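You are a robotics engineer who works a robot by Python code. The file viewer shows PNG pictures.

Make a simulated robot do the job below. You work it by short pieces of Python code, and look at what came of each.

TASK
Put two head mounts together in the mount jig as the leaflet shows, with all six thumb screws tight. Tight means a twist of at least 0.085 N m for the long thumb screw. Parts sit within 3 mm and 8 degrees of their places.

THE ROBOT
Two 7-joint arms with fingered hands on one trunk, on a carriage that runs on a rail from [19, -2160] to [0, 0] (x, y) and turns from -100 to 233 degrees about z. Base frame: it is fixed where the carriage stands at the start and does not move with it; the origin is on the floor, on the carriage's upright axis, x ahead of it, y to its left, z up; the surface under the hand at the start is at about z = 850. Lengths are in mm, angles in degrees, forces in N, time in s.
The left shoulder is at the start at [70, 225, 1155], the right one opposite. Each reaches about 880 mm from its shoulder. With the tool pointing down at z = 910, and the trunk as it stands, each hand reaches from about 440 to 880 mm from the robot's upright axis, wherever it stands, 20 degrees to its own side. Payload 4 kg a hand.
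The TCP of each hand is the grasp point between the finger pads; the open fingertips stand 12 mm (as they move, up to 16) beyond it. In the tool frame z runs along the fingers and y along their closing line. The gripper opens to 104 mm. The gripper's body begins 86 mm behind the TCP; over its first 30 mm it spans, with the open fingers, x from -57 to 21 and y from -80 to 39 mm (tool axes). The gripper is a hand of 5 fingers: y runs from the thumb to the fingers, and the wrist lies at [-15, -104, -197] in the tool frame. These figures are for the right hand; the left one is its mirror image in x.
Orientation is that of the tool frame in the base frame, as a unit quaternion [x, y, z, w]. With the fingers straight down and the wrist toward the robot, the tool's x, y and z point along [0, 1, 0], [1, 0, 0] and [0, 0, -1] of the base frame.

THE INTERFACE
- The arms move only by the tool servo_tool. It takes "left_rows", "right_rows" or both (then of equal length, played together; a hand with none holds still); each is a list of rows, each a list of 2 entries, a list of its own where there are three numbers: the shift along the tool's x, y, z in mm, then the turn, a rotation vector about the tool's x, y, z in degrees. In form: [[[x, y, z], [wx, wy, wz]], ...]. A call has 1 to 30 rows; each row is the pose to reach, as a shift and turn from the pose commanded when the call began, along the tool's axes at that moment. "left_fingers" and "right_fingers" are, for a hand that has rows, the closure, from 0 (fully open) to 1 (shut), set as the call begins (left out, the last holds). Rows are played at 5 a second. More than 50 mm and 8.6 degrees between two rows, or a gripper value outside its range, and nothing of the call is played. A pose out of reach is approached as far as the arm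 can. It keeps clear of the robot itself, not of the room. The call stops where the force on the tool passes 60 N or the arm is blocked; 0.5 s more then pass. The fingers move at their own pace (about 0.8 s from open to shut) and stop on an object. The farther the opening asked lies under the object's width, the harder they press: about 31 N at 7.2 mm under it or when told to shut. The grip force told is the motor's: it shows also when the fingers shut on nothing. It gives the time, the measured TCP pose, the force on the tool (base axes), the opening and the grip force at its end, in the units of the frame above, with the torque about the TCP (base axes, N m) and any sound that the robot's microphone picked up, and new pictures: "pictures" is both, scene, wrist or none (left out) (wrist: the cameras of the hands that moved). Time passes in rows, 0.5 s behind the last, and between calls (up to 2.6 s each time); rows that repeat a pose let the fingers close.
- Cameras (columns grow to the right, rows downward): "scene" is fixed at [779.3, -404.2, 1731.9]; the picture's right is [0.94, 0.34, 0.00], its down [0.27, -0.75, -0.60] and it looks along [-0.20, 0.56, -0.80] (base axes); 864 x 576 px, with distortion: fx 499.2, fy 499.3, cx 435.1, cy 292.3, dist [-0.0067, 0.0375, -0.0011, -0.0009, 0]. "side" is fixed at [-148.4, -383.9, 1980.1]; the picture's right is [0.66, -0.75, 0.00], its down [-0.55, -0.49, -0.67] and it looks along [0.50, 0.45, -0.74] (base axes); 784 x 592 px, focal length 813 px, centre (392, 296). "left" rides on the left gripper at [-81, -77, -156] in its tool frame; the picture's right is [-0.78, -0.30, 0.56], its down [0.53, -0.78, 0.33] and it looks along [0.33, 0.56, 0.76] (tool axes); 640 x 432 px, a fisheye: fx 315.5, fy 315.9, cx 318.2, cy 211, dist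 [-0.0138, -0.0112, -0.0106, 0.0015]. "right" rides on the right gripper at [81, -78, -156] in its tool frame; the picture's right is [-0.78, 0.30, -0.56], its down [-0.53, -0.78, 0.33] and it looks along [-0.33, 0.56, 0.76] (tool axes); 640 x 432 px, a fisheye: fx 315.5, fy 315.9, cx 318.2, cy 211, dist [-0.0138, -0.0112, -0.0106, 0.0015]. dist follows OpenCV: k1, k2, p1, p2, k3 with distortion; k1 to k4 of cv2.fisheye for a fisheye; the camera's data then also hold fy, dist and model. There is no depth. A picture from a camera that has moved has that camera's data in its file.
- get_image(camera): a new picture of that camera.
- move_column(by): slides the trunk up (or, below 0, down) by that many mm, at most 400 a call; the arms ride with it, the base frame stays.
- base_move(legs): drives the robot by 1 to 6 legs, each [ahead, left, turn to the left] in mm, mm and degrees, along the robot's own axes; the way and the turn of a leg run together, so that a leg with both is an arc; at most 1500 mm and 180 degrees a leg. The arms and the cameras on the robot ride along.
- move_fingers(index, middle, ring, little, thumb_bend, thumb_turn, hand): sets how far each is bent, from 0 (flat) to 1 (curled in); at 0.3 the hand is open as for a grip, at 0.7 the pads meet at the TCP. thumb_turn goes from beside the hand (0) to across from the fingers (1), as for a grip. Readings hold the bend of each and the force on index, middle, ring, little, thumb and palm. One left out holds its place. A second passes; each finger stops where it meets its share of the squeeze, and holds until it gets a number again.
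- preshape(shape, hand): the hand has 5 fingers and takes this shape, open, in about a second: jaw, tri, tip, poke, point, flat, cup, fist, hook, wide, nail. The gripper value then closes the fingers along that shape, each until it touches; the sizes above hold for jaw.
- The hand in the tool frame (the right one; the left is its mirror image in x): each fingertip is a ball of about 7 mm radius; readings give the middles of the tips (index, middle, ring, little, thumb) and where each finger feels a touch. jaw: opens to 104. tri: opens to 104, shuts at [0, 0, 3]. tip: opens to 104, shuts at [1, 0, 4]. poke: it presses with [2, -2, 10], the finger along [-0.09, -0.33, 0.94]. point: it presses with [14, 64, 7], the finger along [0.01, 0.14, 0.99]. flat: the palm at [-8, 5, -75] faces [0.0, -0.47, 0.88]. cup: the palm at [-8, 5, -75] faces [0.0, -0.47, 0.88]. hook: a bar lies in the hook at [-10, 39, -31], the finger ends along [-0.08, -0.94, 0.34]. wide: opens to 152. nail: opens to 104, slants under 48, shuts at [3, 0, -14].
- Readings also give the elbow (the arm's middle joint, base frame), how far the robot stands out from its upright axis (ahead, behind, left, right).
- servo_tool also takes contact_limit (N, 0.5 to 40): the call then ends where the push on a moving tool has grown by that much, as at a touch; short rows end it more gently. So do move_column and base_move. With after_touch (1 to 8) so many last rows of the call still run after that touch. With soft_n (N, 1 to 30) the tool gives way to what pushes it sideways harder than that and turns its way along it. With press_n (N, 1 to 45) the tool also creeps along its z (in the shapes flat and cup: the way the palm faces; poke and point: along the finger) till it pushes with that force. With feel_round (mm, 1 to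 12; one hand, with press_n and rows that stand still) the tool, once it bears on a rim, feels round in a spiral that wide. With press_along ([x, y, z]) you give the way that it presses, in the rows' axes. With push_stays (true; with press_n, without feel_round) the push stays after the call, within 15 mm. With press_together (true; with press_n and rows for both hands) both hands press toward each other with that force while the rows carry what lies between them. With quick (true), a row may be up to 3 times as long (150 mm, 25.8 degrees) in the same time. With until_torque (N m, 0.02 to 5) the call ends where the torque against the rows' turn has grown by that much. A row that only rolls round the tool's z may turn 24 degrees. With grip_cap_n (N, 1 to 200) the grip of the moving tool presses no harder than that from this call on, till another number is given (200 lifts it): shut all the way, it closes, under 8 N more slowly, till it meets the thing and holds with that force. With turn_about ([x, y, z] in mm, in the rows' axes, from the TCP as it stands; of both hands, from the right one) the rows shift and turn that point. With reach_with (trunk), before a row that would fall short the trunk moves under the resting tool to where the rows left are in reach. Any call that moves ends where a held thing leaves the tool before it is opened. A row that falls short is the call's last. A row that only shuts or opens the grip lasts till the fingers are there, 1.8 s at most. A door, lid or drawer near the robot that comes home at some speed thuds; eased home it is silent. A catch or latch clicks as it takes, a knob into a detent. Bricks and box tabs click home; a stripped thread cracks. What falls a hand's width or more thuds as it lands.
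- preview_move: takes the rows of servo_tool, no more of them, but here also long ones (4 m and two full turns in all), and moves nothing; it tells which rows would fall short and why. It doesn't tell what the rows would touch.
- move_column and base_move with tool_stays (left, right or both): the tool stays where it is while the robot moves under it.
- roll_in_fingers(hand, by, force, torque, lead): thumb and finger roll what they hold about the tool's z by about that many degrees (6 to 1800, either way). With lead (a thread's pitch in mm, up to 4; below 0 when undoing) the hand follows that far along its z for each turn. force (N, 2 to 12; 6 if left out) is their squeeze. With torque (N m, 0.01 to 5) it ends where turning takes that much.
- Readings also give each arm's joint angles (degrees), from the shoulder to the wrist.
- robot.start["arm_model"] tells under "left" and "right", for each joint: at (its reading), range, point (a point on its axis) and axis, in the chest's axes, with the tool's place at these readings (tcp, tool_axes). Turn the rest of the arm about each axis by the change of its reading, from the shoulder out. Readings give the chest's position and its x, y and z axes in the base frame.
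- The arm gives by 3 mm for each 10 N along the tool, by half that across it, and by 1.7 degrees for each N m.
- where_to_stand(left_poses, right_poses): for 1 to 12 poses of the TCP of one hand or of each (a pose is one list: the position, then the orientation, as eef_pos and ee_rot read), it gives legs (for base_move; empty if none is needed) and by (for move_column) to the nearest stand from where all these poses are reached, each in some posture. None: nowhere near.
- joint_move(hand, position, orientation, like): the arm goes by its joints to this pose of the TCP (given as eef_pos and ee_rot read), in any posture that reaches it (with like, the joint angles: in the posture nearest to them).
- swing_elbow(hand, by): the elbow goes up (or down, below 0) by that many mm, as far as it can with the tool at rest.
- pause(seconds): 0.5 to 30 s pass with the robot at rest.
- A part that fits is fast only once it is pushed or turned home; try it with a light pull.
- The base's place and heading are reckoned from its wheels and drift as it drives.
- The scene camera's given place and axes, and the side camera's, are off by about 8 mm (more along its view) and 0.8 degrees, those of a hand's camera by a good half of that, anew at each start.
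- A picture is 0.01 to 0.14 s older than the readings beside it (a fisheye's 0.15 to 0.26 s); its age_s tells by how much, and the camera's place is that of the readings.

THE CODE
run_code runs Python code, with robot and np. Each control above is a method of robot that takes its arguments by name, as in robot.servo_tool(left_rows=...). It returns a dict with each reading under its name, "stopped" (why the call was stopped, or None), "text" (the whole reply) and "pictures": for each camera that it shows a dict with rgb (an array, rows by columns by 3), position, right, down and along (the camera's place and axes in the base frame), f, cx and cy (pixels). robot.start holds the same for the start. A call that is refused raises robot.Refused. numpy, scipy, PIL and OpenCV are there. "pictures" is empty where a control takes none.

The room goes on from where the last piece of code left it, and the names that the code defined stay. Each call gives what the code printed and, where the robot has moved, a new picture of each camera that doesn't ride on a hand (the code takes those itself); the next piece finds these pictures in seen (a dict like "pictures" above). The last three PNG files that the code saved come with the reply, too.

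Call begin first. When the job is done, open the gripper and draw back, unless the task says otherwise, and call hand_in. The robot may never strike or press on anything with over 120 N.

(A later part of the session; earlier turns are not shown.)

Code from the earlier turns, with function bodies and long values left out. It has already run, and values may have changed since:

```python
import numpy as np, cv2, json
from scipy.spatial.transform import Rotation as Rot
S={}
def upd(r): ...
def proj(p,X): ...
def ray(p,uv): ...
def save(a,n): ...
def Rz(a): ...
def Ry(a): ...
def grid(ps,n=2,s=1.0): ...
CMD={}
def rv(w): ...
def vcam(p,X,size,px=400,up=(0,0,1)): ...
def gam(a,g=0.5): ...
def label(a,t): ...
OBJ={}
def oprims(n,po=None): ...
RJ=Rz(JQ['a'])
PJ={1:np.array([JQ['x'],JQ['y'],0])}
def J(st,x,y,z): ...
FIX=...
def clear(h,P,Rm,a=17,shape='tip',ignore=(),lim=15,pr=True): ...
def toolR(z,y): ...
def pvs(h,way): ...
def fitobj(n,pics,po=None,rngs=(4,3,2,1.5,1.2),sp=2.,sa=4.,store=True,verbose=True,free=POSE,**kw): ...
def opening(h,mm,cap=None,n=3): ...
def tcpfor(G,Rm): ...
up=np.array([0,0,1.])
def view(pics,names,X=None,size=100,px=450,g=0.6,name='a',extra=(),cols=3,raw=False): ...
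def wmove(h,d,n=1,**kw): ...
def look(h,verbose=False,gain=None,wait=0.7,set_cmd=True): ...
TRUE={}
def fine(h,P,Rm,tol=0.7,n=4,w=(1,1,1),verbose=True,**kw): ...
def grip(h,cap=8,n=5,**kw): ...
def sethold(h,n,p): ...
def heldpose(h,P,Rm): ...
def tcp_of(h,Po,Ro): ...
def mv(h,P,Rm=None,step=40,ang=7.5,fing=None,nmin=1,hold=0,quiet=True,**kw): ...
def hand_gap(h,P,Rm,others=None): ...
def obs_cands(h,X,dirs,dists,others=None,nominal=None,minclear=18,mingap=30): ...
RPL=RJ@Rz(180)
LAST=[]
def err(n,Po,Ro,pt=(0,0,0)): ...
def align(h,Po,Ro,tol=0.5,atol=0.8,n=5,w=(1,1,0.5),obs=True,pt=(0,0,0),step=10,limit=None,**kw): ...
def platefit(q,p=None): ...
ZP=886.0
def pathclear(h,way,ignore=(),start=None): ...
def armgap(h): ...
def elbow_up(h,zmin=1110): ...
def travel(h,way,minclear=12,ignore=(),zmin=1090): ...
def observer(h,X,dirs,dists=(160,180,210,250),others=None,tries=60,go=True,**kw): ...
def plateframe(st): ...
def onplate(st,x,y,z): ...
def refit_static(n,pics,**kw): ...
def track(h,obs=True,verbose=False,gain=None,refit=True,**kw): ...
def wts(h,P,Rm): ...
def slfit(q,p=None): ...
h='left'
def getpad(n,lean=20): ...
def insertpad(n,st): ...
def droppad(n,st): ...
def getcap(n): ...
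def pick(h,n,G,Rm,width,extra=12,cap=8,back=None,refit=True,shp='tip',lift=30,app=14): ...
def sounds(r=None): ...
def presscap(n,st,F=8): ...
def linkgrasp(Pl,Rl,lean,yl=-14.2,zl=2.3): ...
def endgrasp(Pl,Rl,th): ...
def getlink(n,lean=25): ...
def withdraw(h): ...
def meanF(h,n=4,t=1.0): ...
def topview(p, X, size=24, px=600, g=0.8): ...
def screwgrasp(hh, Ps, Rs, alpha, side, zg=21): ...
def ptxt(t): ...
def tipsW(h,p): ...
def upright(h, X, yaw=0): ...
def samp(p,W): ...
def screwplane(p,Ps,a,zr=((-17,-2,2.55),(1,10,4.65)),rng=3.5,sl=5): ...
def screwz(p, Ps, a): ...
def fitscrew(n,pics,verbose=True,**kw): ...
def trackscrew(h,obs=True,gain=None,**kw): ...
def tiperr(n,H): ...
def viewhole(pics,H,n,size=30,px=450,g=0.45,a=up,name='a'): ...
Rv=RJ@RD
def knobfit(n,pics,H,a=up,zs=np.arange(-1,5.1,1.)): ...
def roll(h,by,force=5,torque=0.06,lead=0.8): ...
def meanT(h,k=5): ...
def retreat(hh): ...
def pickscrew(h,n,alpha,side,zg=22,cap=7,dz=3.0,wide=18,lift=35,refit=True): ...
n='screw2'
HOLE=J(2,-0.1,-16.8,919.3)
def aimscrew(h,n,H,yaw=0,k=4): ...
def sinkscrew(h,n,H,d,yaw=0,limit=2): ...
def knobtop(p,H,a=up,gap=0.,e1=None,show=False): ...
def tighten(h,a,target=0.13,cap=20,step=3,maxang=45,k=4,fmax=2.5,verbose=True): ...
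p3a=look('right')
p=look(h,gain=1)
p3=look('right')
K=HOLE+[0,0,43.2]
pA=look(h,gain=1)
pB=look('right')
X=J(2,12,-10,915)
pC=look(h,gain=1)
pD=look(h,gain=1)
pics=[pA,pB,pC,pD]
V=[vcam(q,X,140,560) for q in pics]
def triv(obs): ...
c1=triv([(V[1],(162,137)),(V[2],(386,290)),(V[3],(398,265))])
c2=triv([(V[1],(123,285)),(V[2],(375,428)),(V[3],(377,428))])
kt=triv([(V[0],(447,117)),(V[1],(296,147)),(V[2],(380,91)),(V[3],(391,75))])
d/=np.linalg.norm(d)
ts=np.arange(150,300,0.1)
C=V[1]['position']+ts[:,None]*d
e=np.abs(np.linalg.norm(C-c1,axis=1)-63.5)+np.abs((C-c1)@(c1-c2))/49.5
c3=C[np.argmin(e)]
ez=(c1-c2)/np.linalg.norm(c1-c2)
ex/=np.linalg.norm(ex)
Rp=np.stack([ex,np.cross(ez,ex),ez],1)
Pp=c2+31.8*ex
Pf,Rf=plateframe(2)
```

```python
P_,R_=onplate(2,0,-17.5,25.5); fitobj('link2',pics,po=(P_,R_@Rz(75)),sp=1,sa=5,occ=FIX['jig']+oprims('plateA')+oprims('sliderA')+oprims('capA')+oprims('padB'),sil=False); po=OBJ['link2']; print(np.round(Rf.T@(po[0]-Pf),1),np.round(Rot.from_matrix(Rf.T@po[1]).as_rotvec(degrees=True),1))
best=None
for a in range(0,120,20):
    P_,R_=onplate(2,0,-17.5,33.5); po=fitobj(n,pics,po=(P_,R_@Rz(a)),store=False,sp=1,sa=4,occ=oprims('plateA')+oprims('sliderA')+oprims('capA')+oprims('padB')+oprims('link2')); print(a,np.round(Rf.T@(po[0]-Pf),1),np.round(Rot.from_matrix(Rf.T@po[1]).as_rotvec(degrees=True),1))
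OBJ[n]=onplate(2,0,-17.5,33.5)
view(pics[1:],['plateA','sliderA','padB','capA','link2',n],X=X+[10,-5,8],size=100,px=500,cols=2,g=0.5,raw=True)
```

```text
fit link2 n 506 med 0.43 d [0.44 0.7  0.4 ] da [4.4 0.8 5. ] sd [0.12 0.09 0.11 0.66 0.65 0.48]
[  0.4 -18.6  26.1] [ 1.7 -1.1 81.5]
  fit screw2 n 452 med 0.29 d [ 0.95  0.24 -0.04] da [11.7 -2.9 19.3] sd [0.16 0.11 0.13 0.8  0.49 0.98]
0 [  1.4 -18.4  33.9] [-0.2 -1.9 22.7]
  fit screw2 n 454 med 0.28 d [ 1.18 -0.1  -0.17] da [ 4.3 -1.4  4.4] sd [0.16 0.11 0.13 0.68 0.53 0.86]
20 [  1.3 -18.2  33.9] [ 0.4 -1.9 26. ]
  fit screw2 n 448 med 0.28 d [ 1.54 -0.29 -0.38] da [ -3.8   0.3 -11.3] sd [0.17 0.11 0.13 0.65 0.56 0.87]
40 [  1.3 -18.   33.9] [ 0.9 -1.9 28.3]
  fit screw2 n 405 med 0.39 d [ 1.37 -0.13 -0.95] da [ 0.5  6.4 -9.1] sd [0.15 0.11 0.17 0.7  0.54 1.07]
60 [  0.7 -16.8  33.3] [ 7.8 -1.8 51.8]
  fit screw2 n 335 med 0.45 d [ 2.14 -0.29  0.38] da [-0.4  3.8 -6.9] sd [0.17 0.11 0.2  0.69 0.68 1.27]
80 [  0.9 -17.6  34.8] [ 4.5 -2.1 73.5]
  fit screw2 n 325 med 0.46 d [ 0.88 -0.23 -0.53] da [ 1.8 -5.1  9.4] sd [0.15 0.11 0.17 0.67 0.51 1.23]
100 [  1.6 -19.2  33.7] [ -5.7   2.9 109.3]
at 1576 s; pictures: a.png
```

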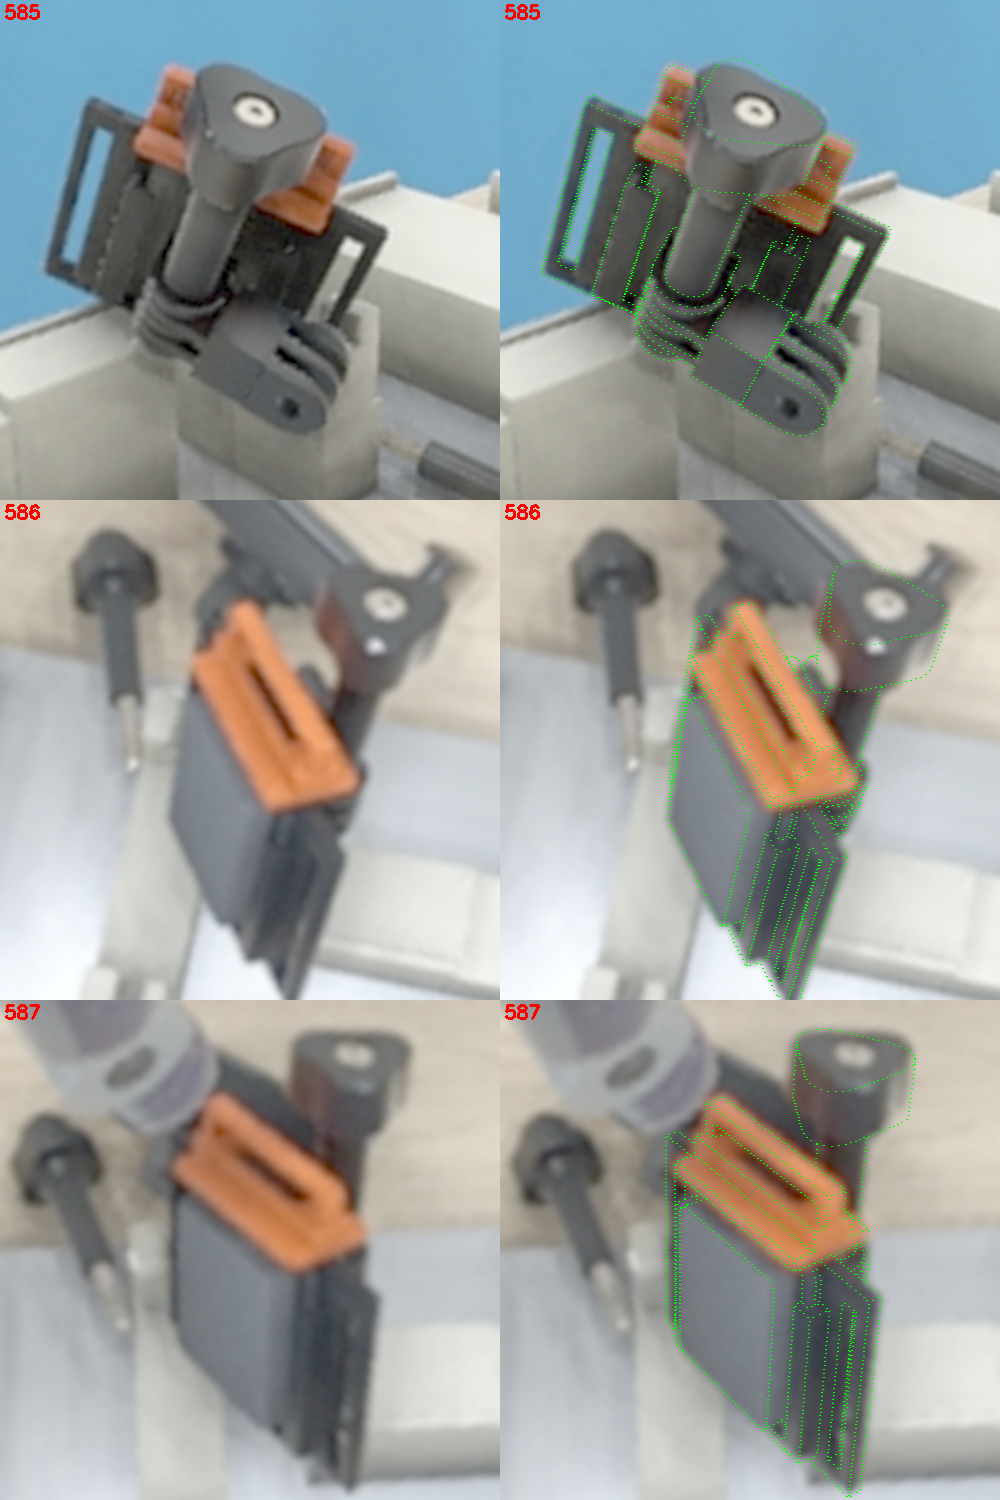

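```python
P_,R_=onplate(2,0.8,-18.2,33.9); OBJ[n]=(P_,R_@Rz(26))
def jg(W,st=2): return np.round((np.array(W)-PJ[st])@RJ,1)
for c in[(31.8,0,0),(31.8,0,20),(31.8,0,49.5),(-31.8,0,0),(-31.8,0,49.5),(0,0,0)]: print(c,jg(onplate(2,*c)[0]))
print('downhill in plate',Rf.T@[0,0,-1])
for V_ in FIX['jig']:
    a=jg(V_); 
    if a[:,1].max()<60: print(a.min(0),a.max(0))
def wing(lam,G=(-28.3,0,45.3)):
    Pg,Rp=onplate(2,*G); Rm=toolR(Rp@[np.sin(np.radians(lam)),0,-np.cos(np.radians(lam))],-Rp[:,1]); return tcpfor(Pg,Rm),Rm
keep=OBJ['plateA']
for lam in(15,25,35,45):
    OBJ['plateA']=keep; Pg,Rm=wing(lam); print(lam,np.round(Rm[:,2],2),pvs(h,[(Pg-60*Rm[:,2],Rm),(Pg,Rm)]),clear(h,Pg,Rm,15,lim=10,pr=False),clear(h,Pg,Rm,9,lim=5,pr=False),hand_gap(h,Pg,Rm))
    OBJ['plateA']=(J(2,0,0,ZP),RPL); Pg,Rm=wing(lam); print('   end',pvs(h,[(Pg-60*Rm[:,2],Rm),(Pg,Rm)]))
OBJ['plateA']=keep
```

```text
(31.8, 0, 0) [ 21.8   2.3 886.3]
(31.8, 0, 20) [ 31.5   1.1 903.8]
(31.8, 0, 49.5) [ 45.7  -0.5 929.6]
(-31.8, 0, 0) [-25.4 -33.1 910. ]
(-31.8, 0, 49.5) [ -1.5 -35.9 953.3]
(0, 0, 0) [ -1.8 -15.4 898.2]
downhill in plate [ 0.373 -0.31  -0.874]
[-36.8  -8.2 862. ] [ 36.8  10.5 885. ]
[-36.    2.8 885. ] [-24.5   9.1 906.6]
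[-36.   -6.8 885. ] [-24.5  -2.7 899.8]
[-36.   -2.7 885. ] [-32.8   2.8 899.8]
[ 24.5   2.8 885. ] [ 36.    9.1 906.6]
[ 24.5  -6.8 885. ] [ 36.   -2.7 899.8]
[ 32.8  -2.7 885. ] [ 36.    2.8 899.8]
[-11.2 -67.9 862. ] [ 11.2 -26.5 902.5]
[-11.2 -67.8 902.5] [ -9.1 -27.  905. ]
[  9.1 -36.8 902.5] [ 11.2 -27.  905. ]
[-11.2 -81.1 862. ] [ 11.2 -67.9 898.5]
[-11.2 -83.7 862. ] [ 11.2 -81.1 902.2]
[ -43.5 -145.3  862. ] [ 43.5 -89.4 892.1]
[ -43.5 -143.2  892.1] [-40.5 -91.5 896.4]
[  40.5 -143.2  892.1] [ 43.5 -91.5 896.4]
15 [-0.28  0.2  -0.94] ok [(2.3, 'capA', 'indextip'), (2.3, 'plateA', 'indextip'), (4.4, 'screw2', 'ring'), (5.7, 'padB', 'thumbtip'), (6.2, 'sliderA', 'indextip')] [(-0.7, 'plateA', 'thumbtip'), (2.0, 'padB', 'thumbtip'), (2.3, 'capA', 'indextip'), (4.4, 'screw2', 'ring')] 81.94137803055834
   end ok
25 [-0.13  0.29 -0.95] ok [(2.2, 'capA', 'indextip'), (2.2, 'plateA', 'indextip'), (5.7, 'padB', 'thumbtip'), (6.1, 'sliderA', 'indextip'), (6.4, 'screw2', 'ring')] [(-0.6, 'plateA', 'thumbtip'), (2.1, 'padB', 'thumbtip'), (2.2, 'capA', 'indextip')] 77.84702702766774
   end ok
35 [ 0.03  0.37 -0.93] ok [(2.1, 'capA', 'indextip'), (2.1, 'plateA', 'indextip'), (5.7, 'padB', 'thumbtip'), (6.0, 'sliderA', 'indextip')] [(-0.5, 'plateA', 'thumbtip'), (2.1, 'capA', 'indextip'), (2.2, 'padB', 'thumbtip')] 73.69112530307282
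   end ok
45 [ 0.18  0.44 -0.88] ok [(2.0, 'plateA', 'indextip'), (2.1, 'capA', 'indextip'), (5.7, 'padB', 'thumbtip'), (5.9, 'sliderA', 'indextip')] [(-0.5, 'plateA', 'thumbtip'), (2.1, 'capA', 'indextip'), (2.2, 'padB', 'thumbtip')] 69.34788926174768
   end ok
at 1576 s; pictures: scene, side
```

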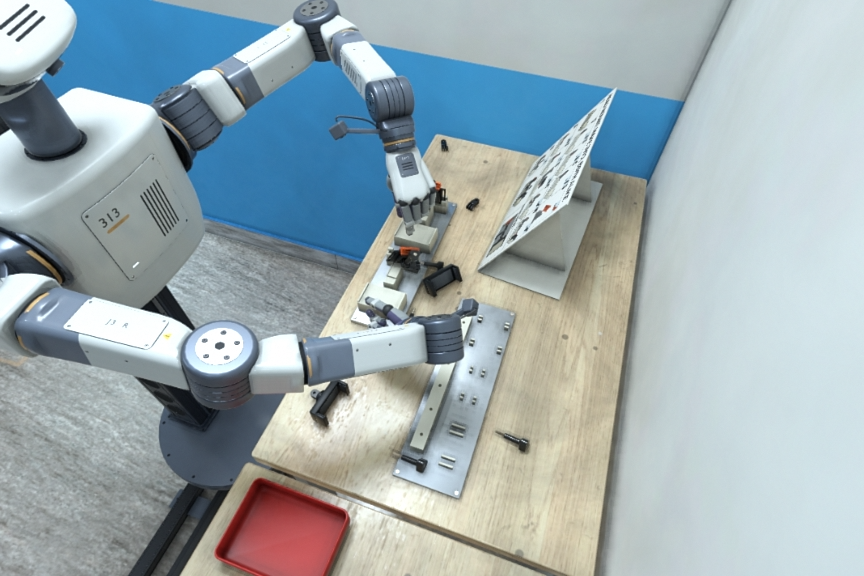

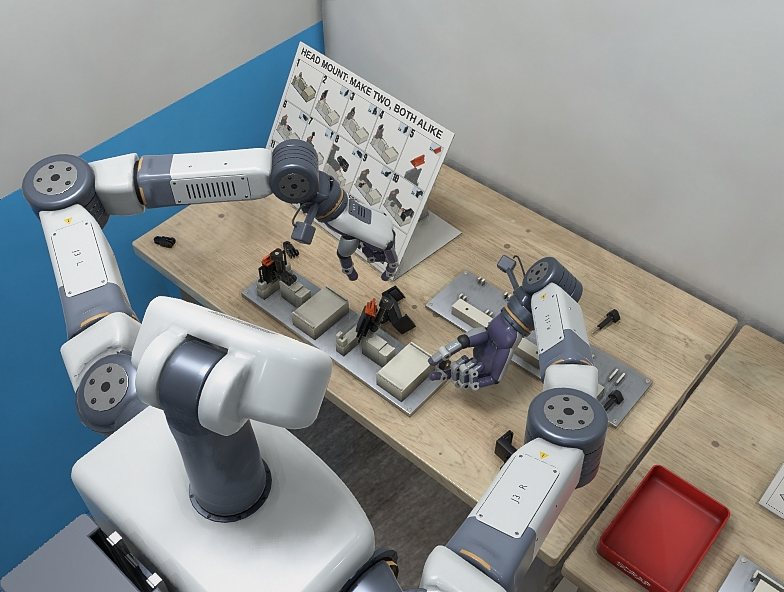

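```python
Pg,Rw=wing(40,(-28.8,0,45.3)); opening(h,20)
travel(h,[(Pg-60*Rw[:,2],Rw)],minclear=10); look(h,gain=1); p1=fine(h,Pg-22*Rw[:,2],Rw,tol=0.8,n=3,step=10); pB=look('right')
fitobj('plateA',[p1,pB],sp=.7,sa=1,rngs=(2,1.5,1.2),occ=FIX['jig']+oprims('capA')+oprims('padB')+oprims('sliderA')+oprims(n)+oprims('link2'),store=False)
p=fine(h,Pg-9*Rw[:,2],Rw,tol=0.6,n=3,step=3,contact_limit=2); p=fine(h,Pg,Rw,tol=0.6,n=3,step=1.5,contact_limit=1.8); pB=look('right')
Pf,Rf=plateframe(2); print((tipsW(h,p)-Pf)@Rf,S[h+'_finger forces'])
view([p,pB],['plateA'],X=onplate(2,-22,0,42)[0],size=70,px=500,cols=2,g=0.5,raw=True)
```

```text
at [ 475.  200. 1006.] elbow [259.4, 492.6, 1253.8] clear (32.6, 'capA', 'thumbtip') arm (130, 'capA')
  fine 3 e [-1.04  0.19  0.3 ] ea [0.08 0.13 0.13] nm 417
  fit plateA n 430 med 0.26 d [ 0.42 -0.54  0.1 ] da [-0.3 -0.3 -0.7] sd [0.14 0.15 0.11 0.31 0.26 0.34]
  fine 3 e [ 0.27 -0.25 -0.35] ea [0.03 0.32 0.29] nm 395
  fine 3 e [ 0.1   0.23 -0.81] ea [-0.47  0.17  0.29] nm 380
[[-28.922 -17.83   43.573]
 [-28.093  17.983  45.47 ]] [0.1, 0.0, 0.0, 0.0, 0.0, 0.0]
at 1594 s; pictures: scene, side, a.png
```

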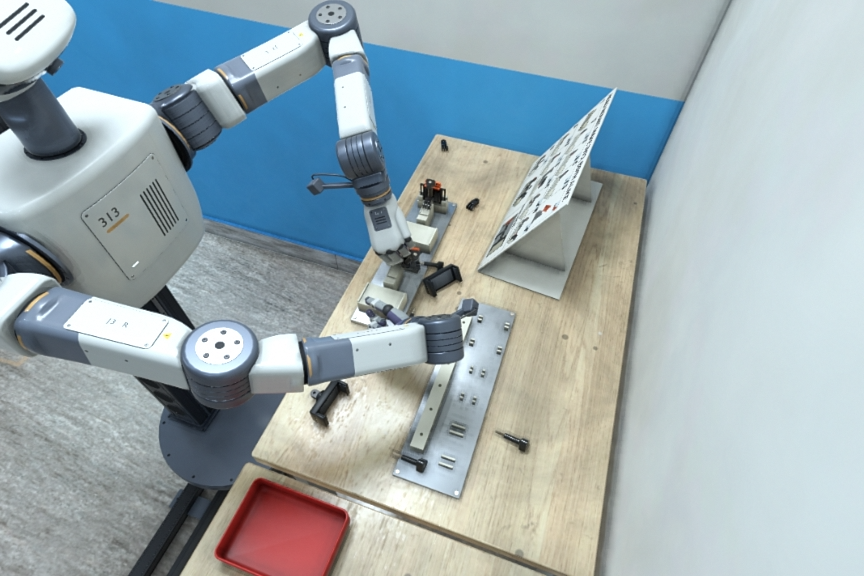

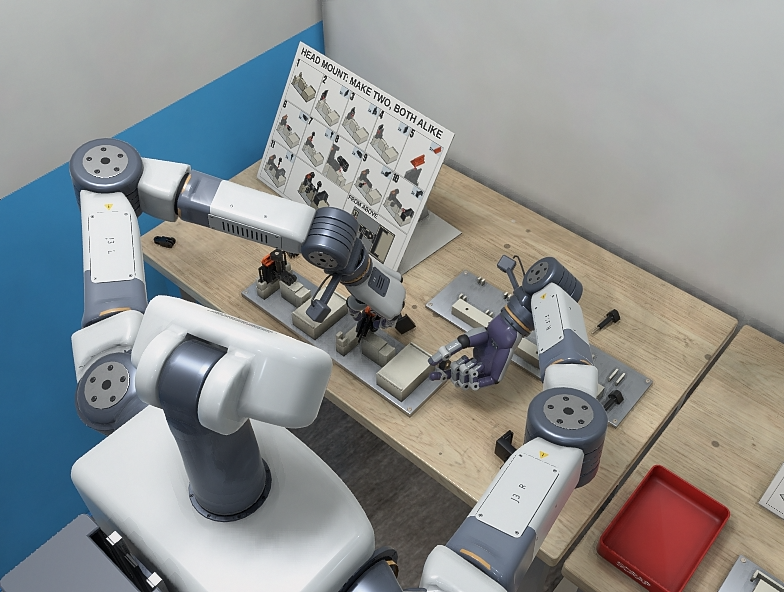

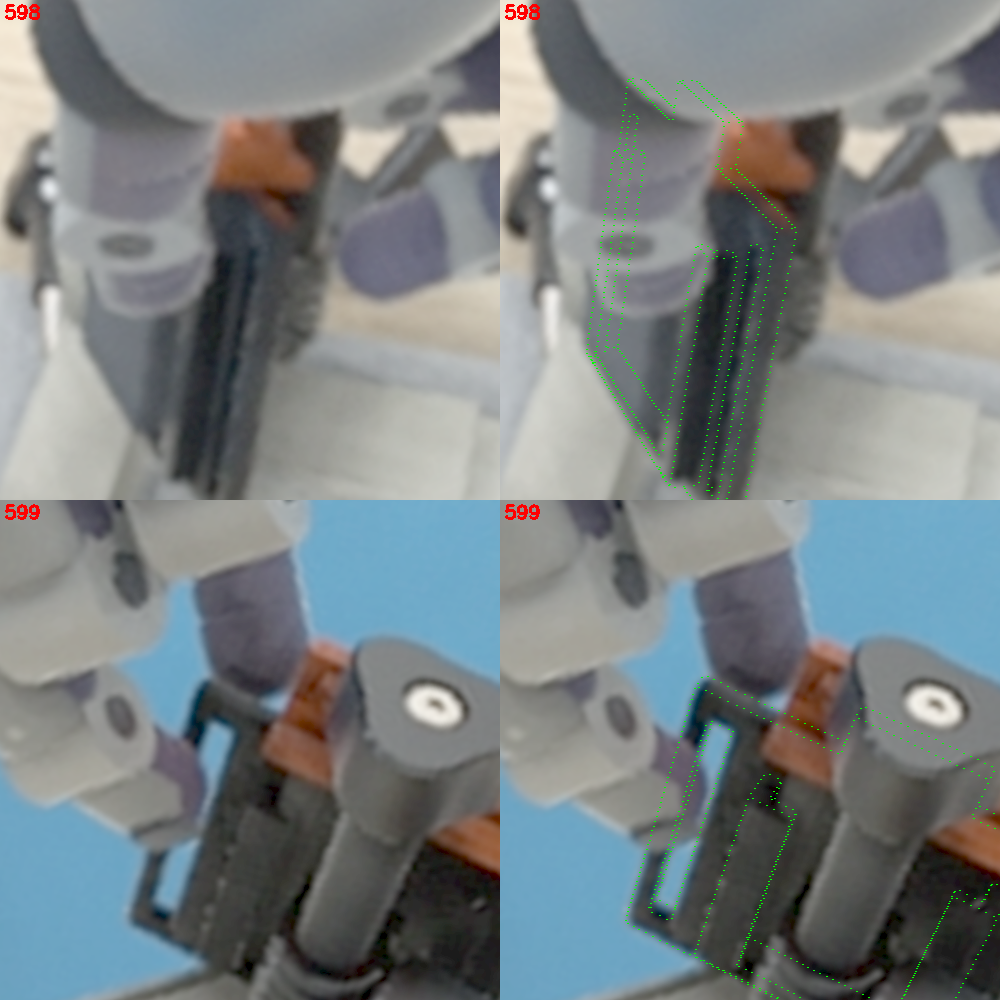

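```python
opening(h,9,cap=6,n=4); p=look(h); print((tipsW(h,p)-Pf)@Rf,S[h+'_finger forces'],S[h+'_wrist_force'])
grip(h,12,n=8); p=look(h,gain=1); pB=look('right'); print((tipsW(h,p)-Pf)@Rf,S[h+'_finger forces'],S[h+'_wrist_force'],S[h+'_touch'])
def occ2(skip): return FIX['jig']+sum([oprims(k) for k in('capA','padB','sliderA','screw2','link2','plateA') if k!=skip],[])
REL={k:(Rf.T@(OBJ[k][0]-Pf),Rf.T@OBJ[k][1]) for k in('capA','padB','sliderA','screw2','link2')}
def follow():
    Pf,Rf=plateframe(2)
    for k,(t,Q) in REL.items(): OBJ[k]=(Pf+Rf@t,Rf@Q)
pB['hands'][h]=p['hands'][h]
fitobj('plateA',[p,pB],sp=1,sa=2,rngs=(3,2,1.5,1.2),occ=occ2('plateA')); follow(); sethold(h,'plateA',p)
view([p,pB],['plateA','capA'],X=onplate(2,0,0,35)[0],size=100,px=500,cols=2,g=0.5,raw=True)
```

```text
[[-28.553 -11.57   43.749]
 [-29.153  10.846  46.366]] [0.0, 0.1, 0.0, 0.0, 0.0, 0.0] [0.5, -0.1, -0.7]
  grip open 0.1 force 12.1 ff [11.4, 0.0, 0.0, 0.1, 11.5, 0.1] F [0.7, 1.1, -0.1] tips [-4.8  6.3  5.2] [-1.  -7.1  2.9] None
[[-30.281  -6.565  40.131]
 [-29.368   7.164  43.774]] [11.3, 0.1, 0.0, 0.0, 11.6, 0.1] [1.2, 2.1, -0.4] [[-3.9, 2.0, 5.4], None, None, None, [-2.2, -2.1, 3.2]]
  fit plateA n 356 med 0.25 d [-0.9  -0.07 -0.24] da [ 0.6 -0.1 -1.1] sd [0.12 0.13 0.12 0.42 0.25 0.27]
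at 1600 s; pictures: scene, side, a.png
```

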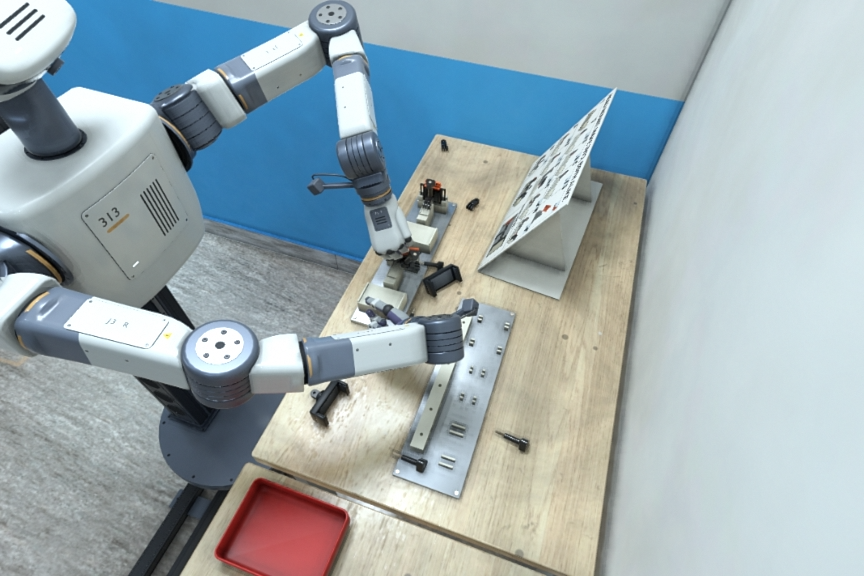

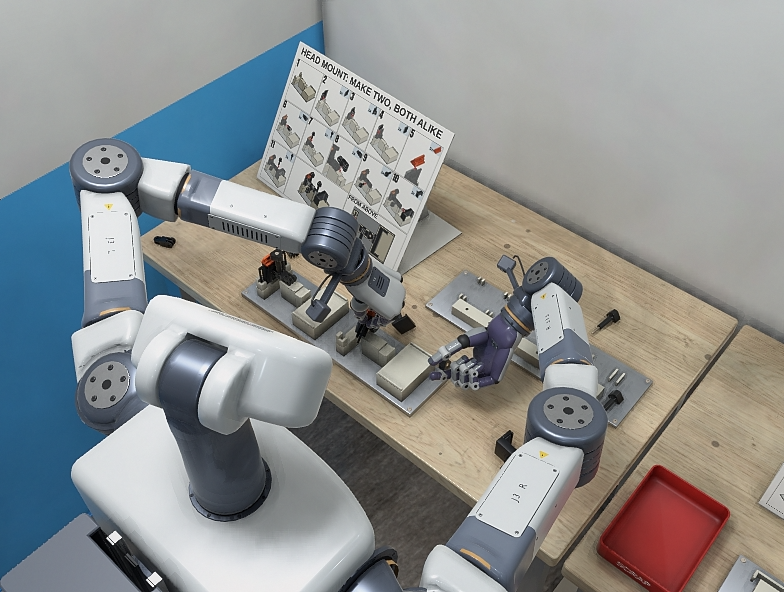

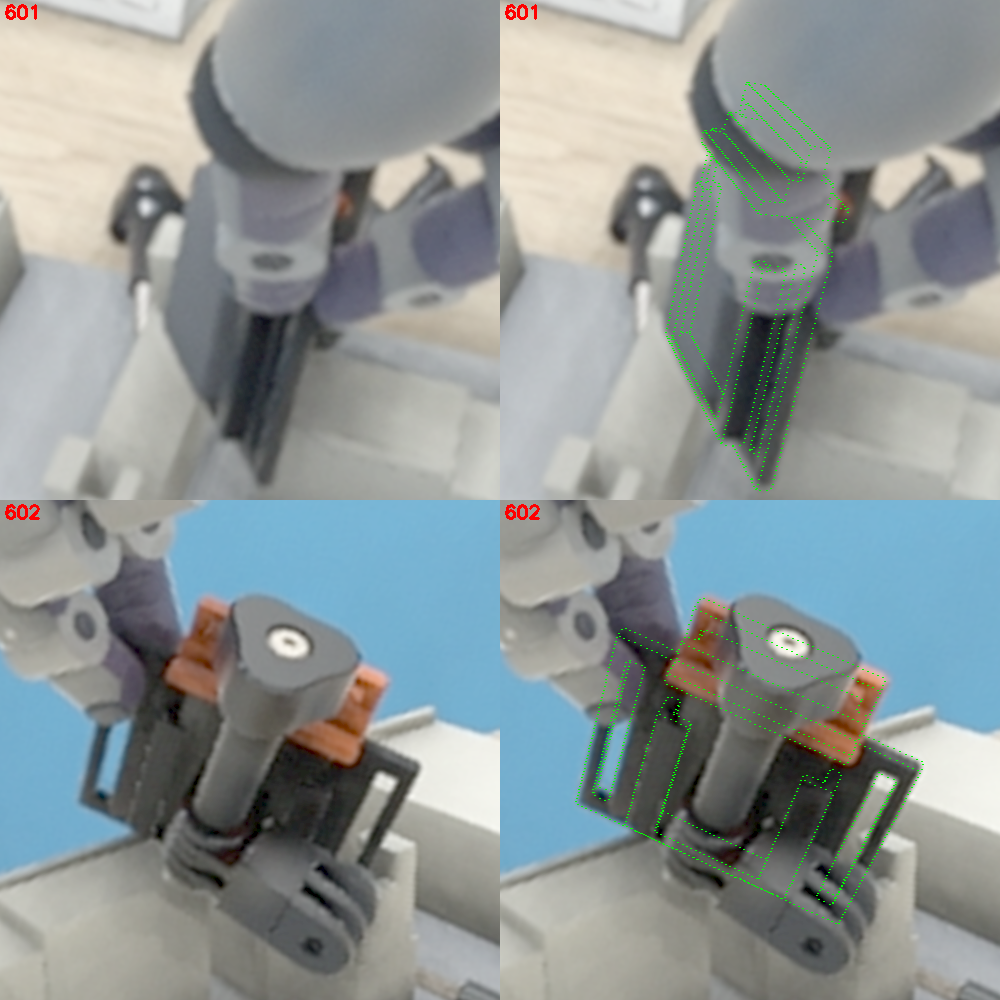

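```python
for i in range(3):
    upd(robot.pause(seconds=1)); print(S[h+'_fingertips'][0],S[h+'_fingertips'][4],S[h+'_touch'][0],S[h+'_touch'][4],S[h+'_finger forces'][0],S[h+'_mean force'])
def trackplate(h,gain=None,rngs=(3,2,1.5,1.2),show=True):
    p=look(h,gain=gain); pB=look('right',wait=0.5); pB['hands'][h]=p['hands'][h]; OBJ['plateA']=heldpose(h,p['Pt'],p['Rt']); follow()
    fitobj('plateA',[p,pB],sp=1.5,sa=3,rngs=rngs,occ=occ2('plateA')); follow(); sethold(h,'plateA',p); LAST[:]=[p,pB]
    e=err('plateA',J(2,0,0,ZP),RPL); print('  plate',np.round(e[0],1),np.round(e[1],1),'F',S[h+'_wrist_force'],'ff',S[h+'_finger forces'][0],S[h+'_finger forces'][4],'touch',S[h+'_touch'][0],S[h+'_touch'][4])
    if show: view(LAST,['plateA','capA','link2'],X=onplate(2,0,0,30)[0],size=110,px=500,cols=2,g=0.5,raw=True)
def rotabout(C,w):
    P0,R0_=CMD[h]; Q=rv(np.array(w,float)); return C+Q@(P0-C),Q@R0_
Pf,Rf=plateframe(2); C=onplate(2,31.8,0,0)[0]; ax=np.cross(-Rf[:,0],up); ax/=np.linalg.norm(ax)
P1,R1=rotabout(C,ax*2.5); print(P1-CMD[h][0]); r=mv(h,P1,R1,step=1,ang=1,contact_limit=4); trackplate(h)
```

```text
[-4.8, 6.3, 5.2] [-1.7, -7.4, 2.9] [-4.1, 1.6, 4.7] [-2.7, -1.7, 3.6] 11.3 [1.18, 1.35, 0.27]
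[-6.3, 5.8, 4.8] [-2.8, -8.6, 3.1] [-6.4, 0.3, 5.2] [-2.8, -2.8, 4.0] 11.1 [1.92, 1.82, 0.09]
[-2.9, 5.1, 3.5] [-4.7, -7.2, 3.1] [-4.2, 1.6, 2.7] [-3.7, -2.4, 2.1] 11.5 [1.42, 1.52, 0.31]
[2.283 1.686 1.69 ]
  fit plateA n 371 med 0.23 d [-2.52 -1.2  -0.17] da [-2.2  3.2  5.2] sd [0.11 0.15 0.1  0.49 0.25 0.29]
  plate [ -6.3 -17.8  14.9] [ 9.5 33.1 35.1] F [-0.3, 0.8, -0.2] ff 12.0 11.5 touch [-2.6, 1.4, 3.0] [-2.4, -2.1, 2.4]
at 1606 s; pictures: scene, side, a.png
```

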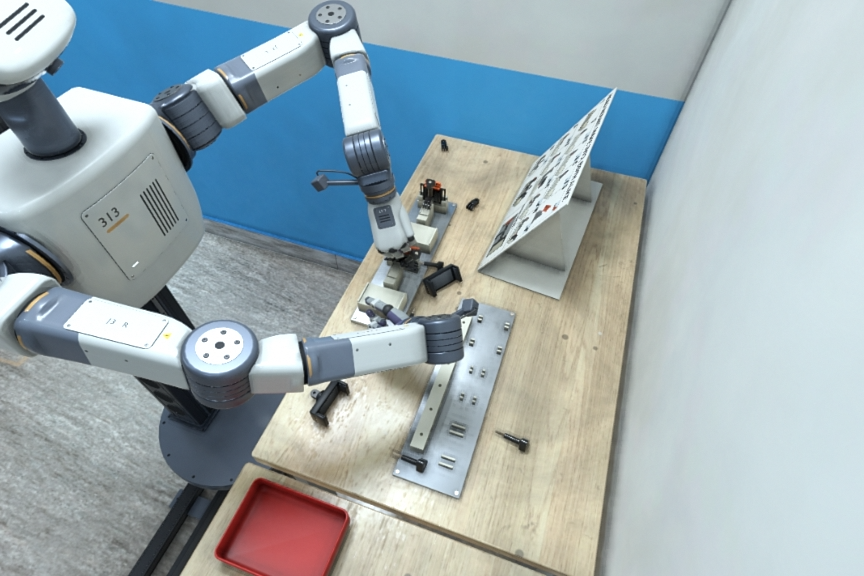

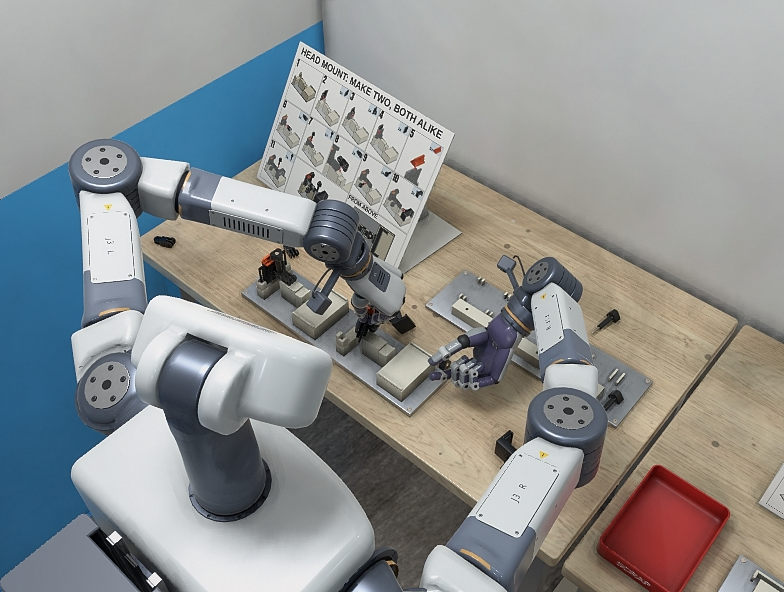

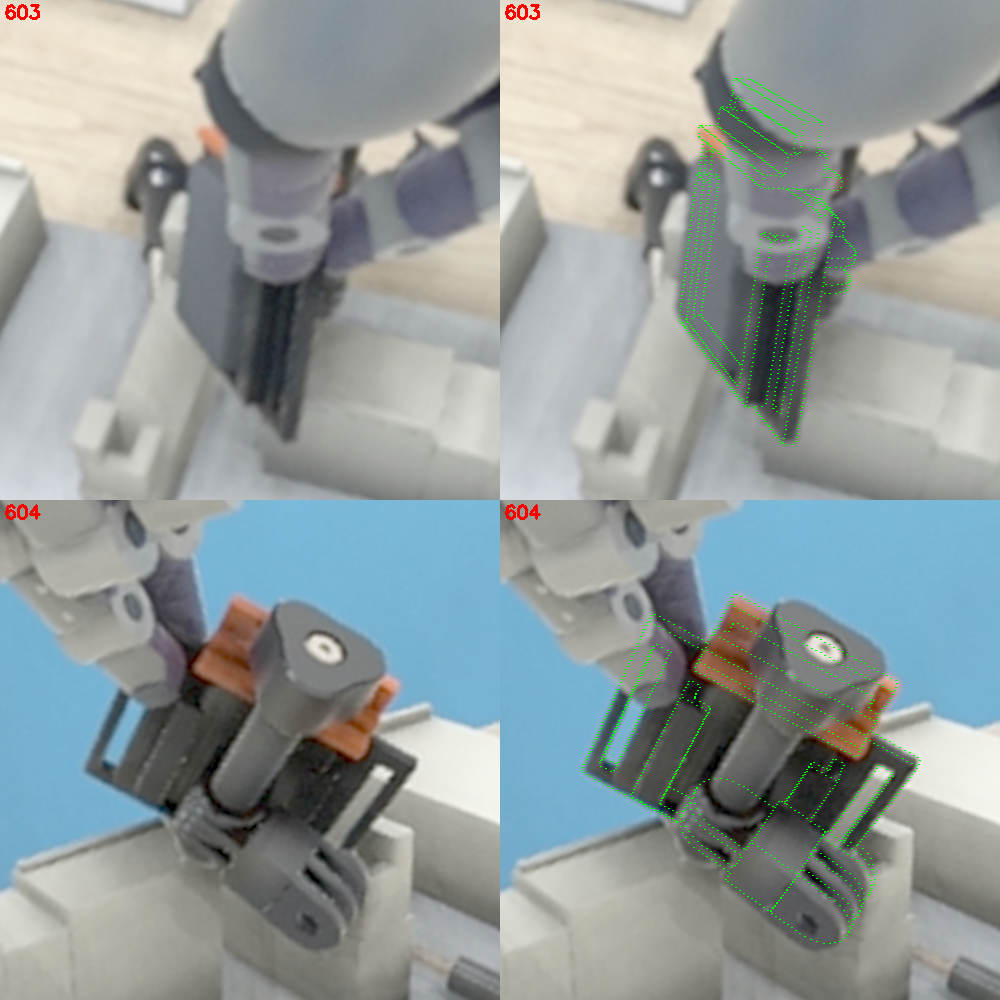

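```python
def cornerpose(c,Rp): return np.array(c)-Rp@[31.8,0,0],Rp@Rz(180)
def contact_in_plate():
    P,Rm=TRUE[h]; Pf,Rf=plateframe(2); return np.round((np.array([S[h+'_touch'][0],S[h+'_touch'][4]])@Rm.T+P-Pf)@Rf,1)
print(contact_in_plate(),jg(onplate(2,31.8,0,0)[0]))
Rt_=RJ@Ry(29); Ct=J(2,20,0,886.6)
for k in (3,2,1):
    Pf,Rf=plateframe(2); C=onplate(2,31.8,0,0)[0]; w=Rot.from_matrix(Rt_@Rf.T).as_rotvec(degrees=True)
    P1,R1=tcp_of(h,*cornerpose(C+(Ct-C)/k,rv(w/k)@Rf)); r=mv(h,P1,R1,step=2,ang=2,contact_limit=3.5); trackplate(h,gain=1 if r['stopped'] else None); print(contact_in_plate().tolist(),jg(onplate(2,31.8,0,0)[0]))
    if r['stopped'] or contact_in_plate()[:,0].min()<-31.6: break
```

```text
[[-28.3  -1.1  43. ]
 [-28.4   2.4  43.6]] [ 14.9   0.8 886.2]
  fit plateA n 304 med 0.18 d [-3.44 -0.95 -0.36] da [ 0.5  4.5 -6.3] sd [0.12 0.24 0.21 0.46 0.46 0.48]
  plate [-13.3 -12.4  18.1] [ 9.4 35.9 17.3] F [-0.2, -0.2, 0.4] ff 14.0 14.7 touch [-4.4, 2.5, 2.0] [-3.3, -3.0, 3.0]
[[-28.0, -3.3, 43.5], [-26.7, 2.2, 43.2]] [ 11.2  -2.  886.6]
  fit plateA n 283 med 0.27 d [ 1.71 -1.17  0.44] da [-3.3  1.   6.6] sd [0.15 0.19 0.13 0.61 0.26 0.34]
  plate [ -9.2 -10.3  17.8] [-0.1 33.9 14.1] F [-0.2, -0.2, 0.0] ff 12.7 14.4 touch [-1.5, 2.1, 3.1] [-1.3, -2.6, 2.4]
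[[-26.8, -1.2, 42.4], [-27.1, 3.5, 43.2]] [ 16.2  -3.1 886.2]
  fit plateA n 202 med 0.24 d [-2.99  0.41 -1.01] da [ 2.4 -2.4 -0. ] sd [0.17 0.21 0.27 0.6  0.49 0.44]
  plate [-10.7   1.6  14.9] [ 2.6 27.   0.6] F [0.1, 0.1, -0.4] ff 12.1 14.8 touch [-0.5, 2.0, 2.4] [-0.7, -2.8, 3.2]
[[-23.8, -0.4, 47.0], [-23.2, 4.4, 46.3]] [ 17.6   2.3 886.5]
at 1615 s; pictures: scene, side, a.png
```

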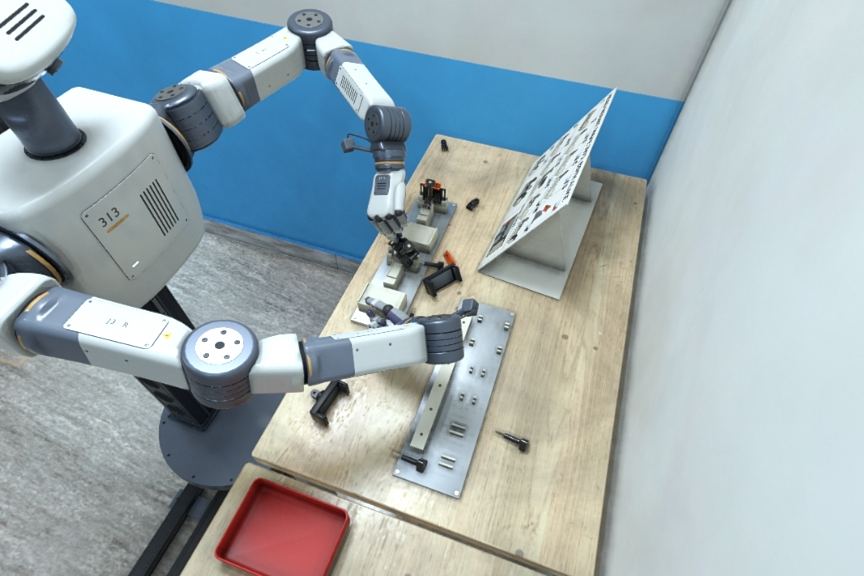

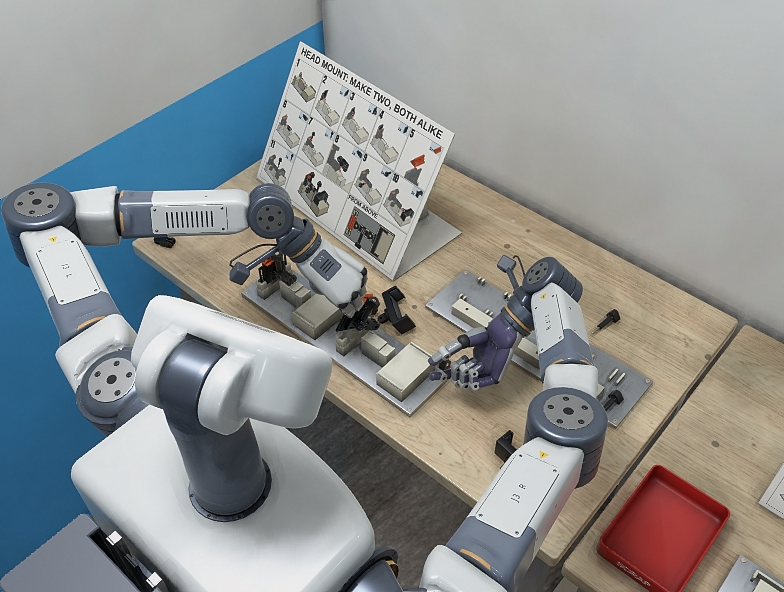

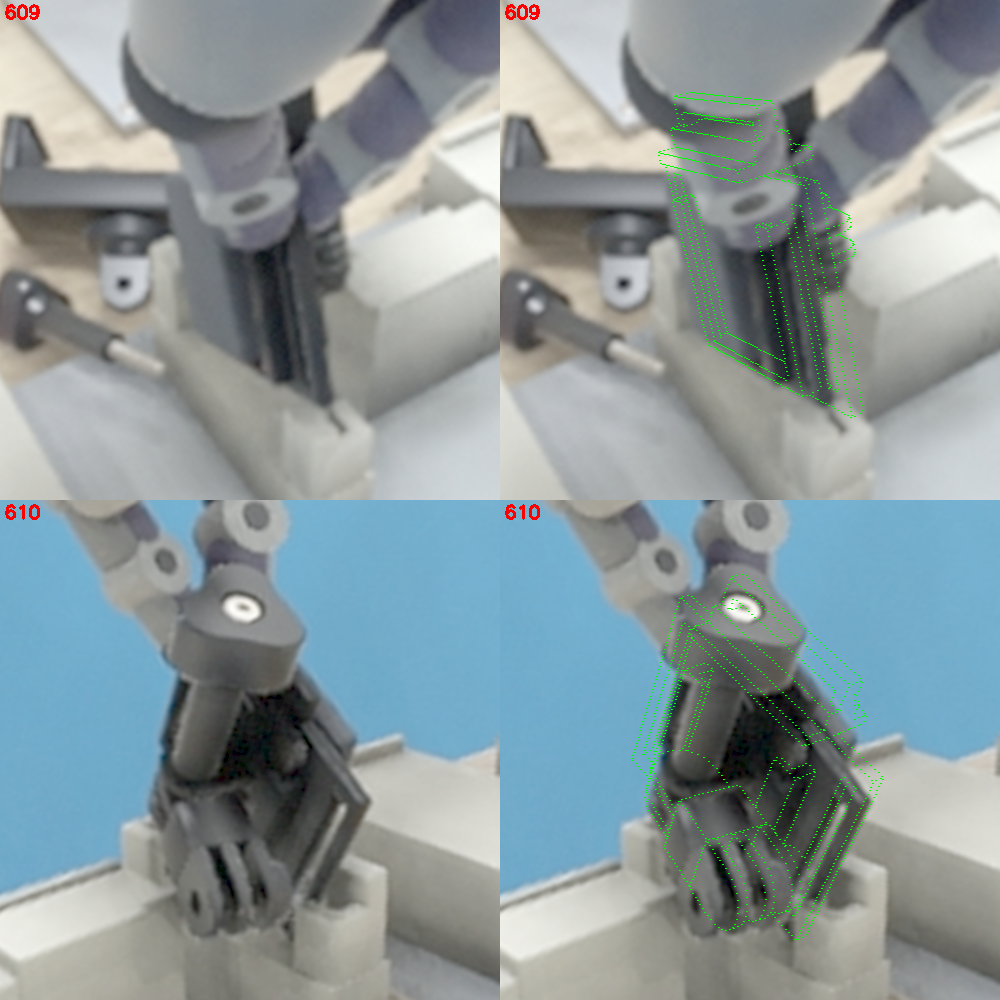

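```python
REL.pop('capA'); OBJ['capA']=(np.array([575,305,850.]),np.eye(3))
def occ2(skip): return FIX['jig']+sum([oprims(k) for k in('padB','sliderA','screw2','link2','plateA') if k!=skip],[])
p,pB=LAST; Xv=onplate(2,0,0,30)[0]; V=[vcam(q,Xv,110,500) for q in LAST]
base=OBJ['plateA']; Pf,Rf=plateframe(2); G0=Pf+Rf@[-27,0,44]; res=[]
for yaw in(-10,-5,0):
    for roll in(0,4,8):
        Q=Rz(yaw)@Ry(roll); OBJ['plateA']=(G0+Q@(base[0]-G0),Q@base[1]); follow()
        po=fitobj('plateA',LAST,sp=2,sa=4,rngs=(3,2,1.5,1.2),occ=occ2('plateA')); e=err('plateA',J(2,0,0,ZP),RPL); print(yaw,roll,np.round(e[0],1),np.round(e[1],1),jg(onplate(2,31.8,0,0)[0])); res.append(po)
OBJ['plateA']=base; follow()
save(grid([gam(vcam(q,J(2,10,0,905),70,600)['rgb'],0.45) for q in LAST],2),'a')
```

```text
fit plateA n 130 med 0.30 d [0.33 0.62 1.9 ] da [ 0.1  2.4 -3.2] sd [0.31 0.29 0.35 0.79 0.86 0.24]
-10 0 [-10.8   2.3  17.3] [  5.6  28.9 -12.5] [ 16.3  -3.5 887.8]
  fit plateA n 237 med 0.27 d [-1.31  1.46  3.21] da [1.6 2.2 1.4] sd [0.16 0.13 0.22 0.46 0.36 0.38]
-10 4 [-16.2   3.4  18.6] [ 6.4 33.1 -7.5] [ 10.2   0.4 887.1]
  fit plateA n 153 med 0.32 d [ 1.61 -1.35  0.94] da [-1.  -0.6 -1.2] sd [0.33 0.32 0.48 1.15 0.76 0.65]
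-10 8 [-15.5   0.8  15.5] [  5.2  34.  -10.7] [ 10.4  -4.  883.6]
  fit plateA n 253 med 0.28 d [1.3  1.67 0.22] da [0.4 2.3 0.1] sd [0.22 0.13 0.24 0.51 0.5  0.56]
-5 0 [-10.2   3.1  15.7] [ 4.  29.2 -4.2] [ 17.5   1.4 886.1]
  fit plateA n 171 med 0.22 d [ 0.29 -0.36  1.6 ] da [ 2.1  0.9 -2.8] sd [0.19 0.14 0.28 0.56 0.42 0.41]
-5 4 [-14.    2.8  16.7] [ 6.7 31.8 -6.5] [ 12.9   0.4 885.8]
  fit plateA n 155 med 0.45 d [0.59 0.24 2.55] da [-0.2  0.8 -0.3] sd [0.21 0.19 0.26 0.62 0.57 0.54]
-5 8 [-17.4   2.2  17.6] [ 4.1 35.7 -4.8] [  8.3   0.4 885. ]
  fit plateA n 250 med 0.29 d [-0.05 -0.33 -0.62] da [-0.3  0.   0. ] sd [0.16 0.14 0.23 0.52 0.51 0.42]
0 0 [-10.8   1.2  14.3] [ 2.2 27.1  0.5] [ 17.5   1.7 885.8]
  fit plateA n 235 med 0.34 d [ 1.63 -0.17  0.45] da [-0.2 -3.3  0.3] sd [0.18 0.16 0.24 0.6  0.58 0.46]
0 4 [-11.3   1.3  14.4] [ 2.3 27.7  0.8] [ 16.9   2.1 885.6]
  fit plateA n 222 med 0.36 d [ 3.66 -2.6  -1.8 ] da [-1.  -7.6  0.2] sd [0.21 0.21 0.25 0.64 0.56 0.45]
0 8 [-11.1  -1.4  11. ] [ 1.5 27.4  0.5] [ 17.2  -1.  882.4]
at 1615 s; pictures: a.png
```

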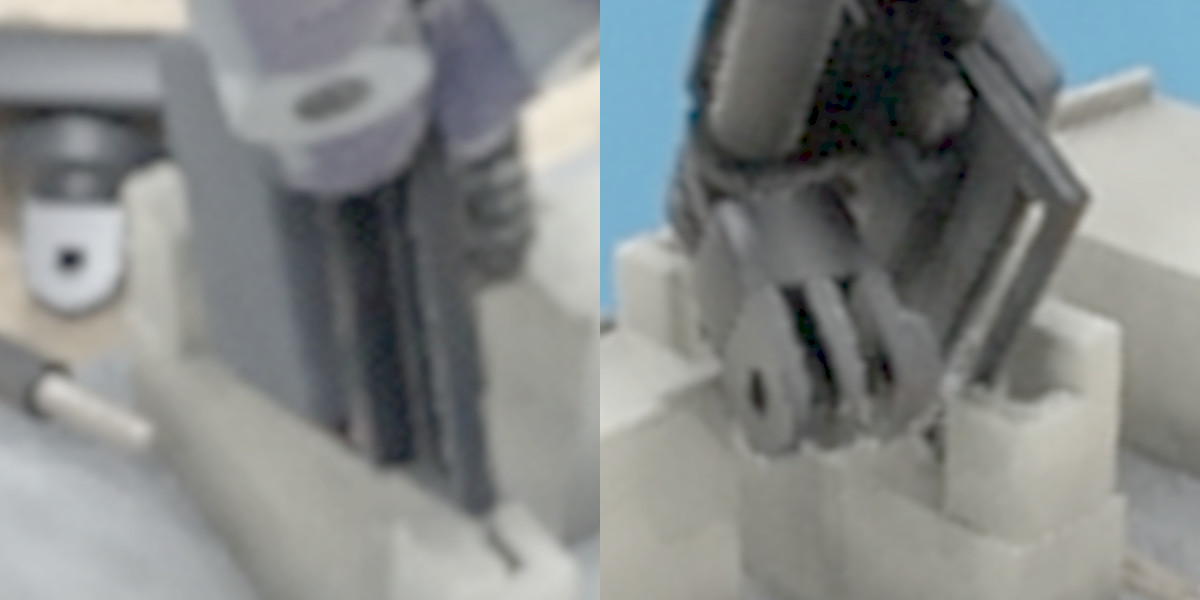

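```python
from scipy.optimize import least_squares
Z=[vcam(q,J(2,10,0,905),70,600) for q in LAST]
obs=[(Z[1],(31.8,0,49.5),(486,200)),(Z[1],(31.8,0,0),(335,447)),(Z[0],(-31.8,0,0),(483,513)),(V[1],(0.3,-18.8,77),(241,107))]
Pf,Rf=plateframe(2); Cw=np.mean([S[h+'_touch'][0],S[h+'_touch'][4]],0)@TRUE[h][1].T+TRUE[h][0]
def resid(x):
    P=Pf+x[:3]; Rm=rv(x[3:])@Rf; o=[]
    for v,c,uv in obs: o+=list((proj(v,(P+Rm@np.array(c,float))[None])[0]-uv)/v['f']*v['dist_'])
    o.append(((Cw-P)@Rm[:,1])/1.0); o.append(((P+Rm@[31.8,0,0])[2]-886.2)/0.7); return np.array(o)
s_=least_squares(resid,np.zeros(6)); print(np.round(s_.fun,2)); OBJ['plateA']=(Pf+s_.x[:3],rv(s_.x[3:])@Rf@Rz(180)); follow(); print(err('plateA',J(2,0,0,ZP),RPL),jg(onplate(2,31.8,0,0)[0]),jg(onplate(2,-31.8,0,0)[0]),contact_in_plate())
view(LAST,['plateA','padB','link2'],X=onplate(2,0,0,30)[0],size=100,px=550,cols=2,g=0.5,raw=True)
```

```text
[-0.59  0.2   0.52  0.19  0.27  0.05  0.25  0.05 -0.24  0.33]
(array([-11.619,   5.079,  18.223]), array([ 6.554, 33.717, -7.661])) [ 14.6   2.1 886.4] [-37.8   8.  922. ] [[-26.2  -2.6  42.2]
 [-26.    2.1  41. ]]
at 1615 s; pictures: a.png
```

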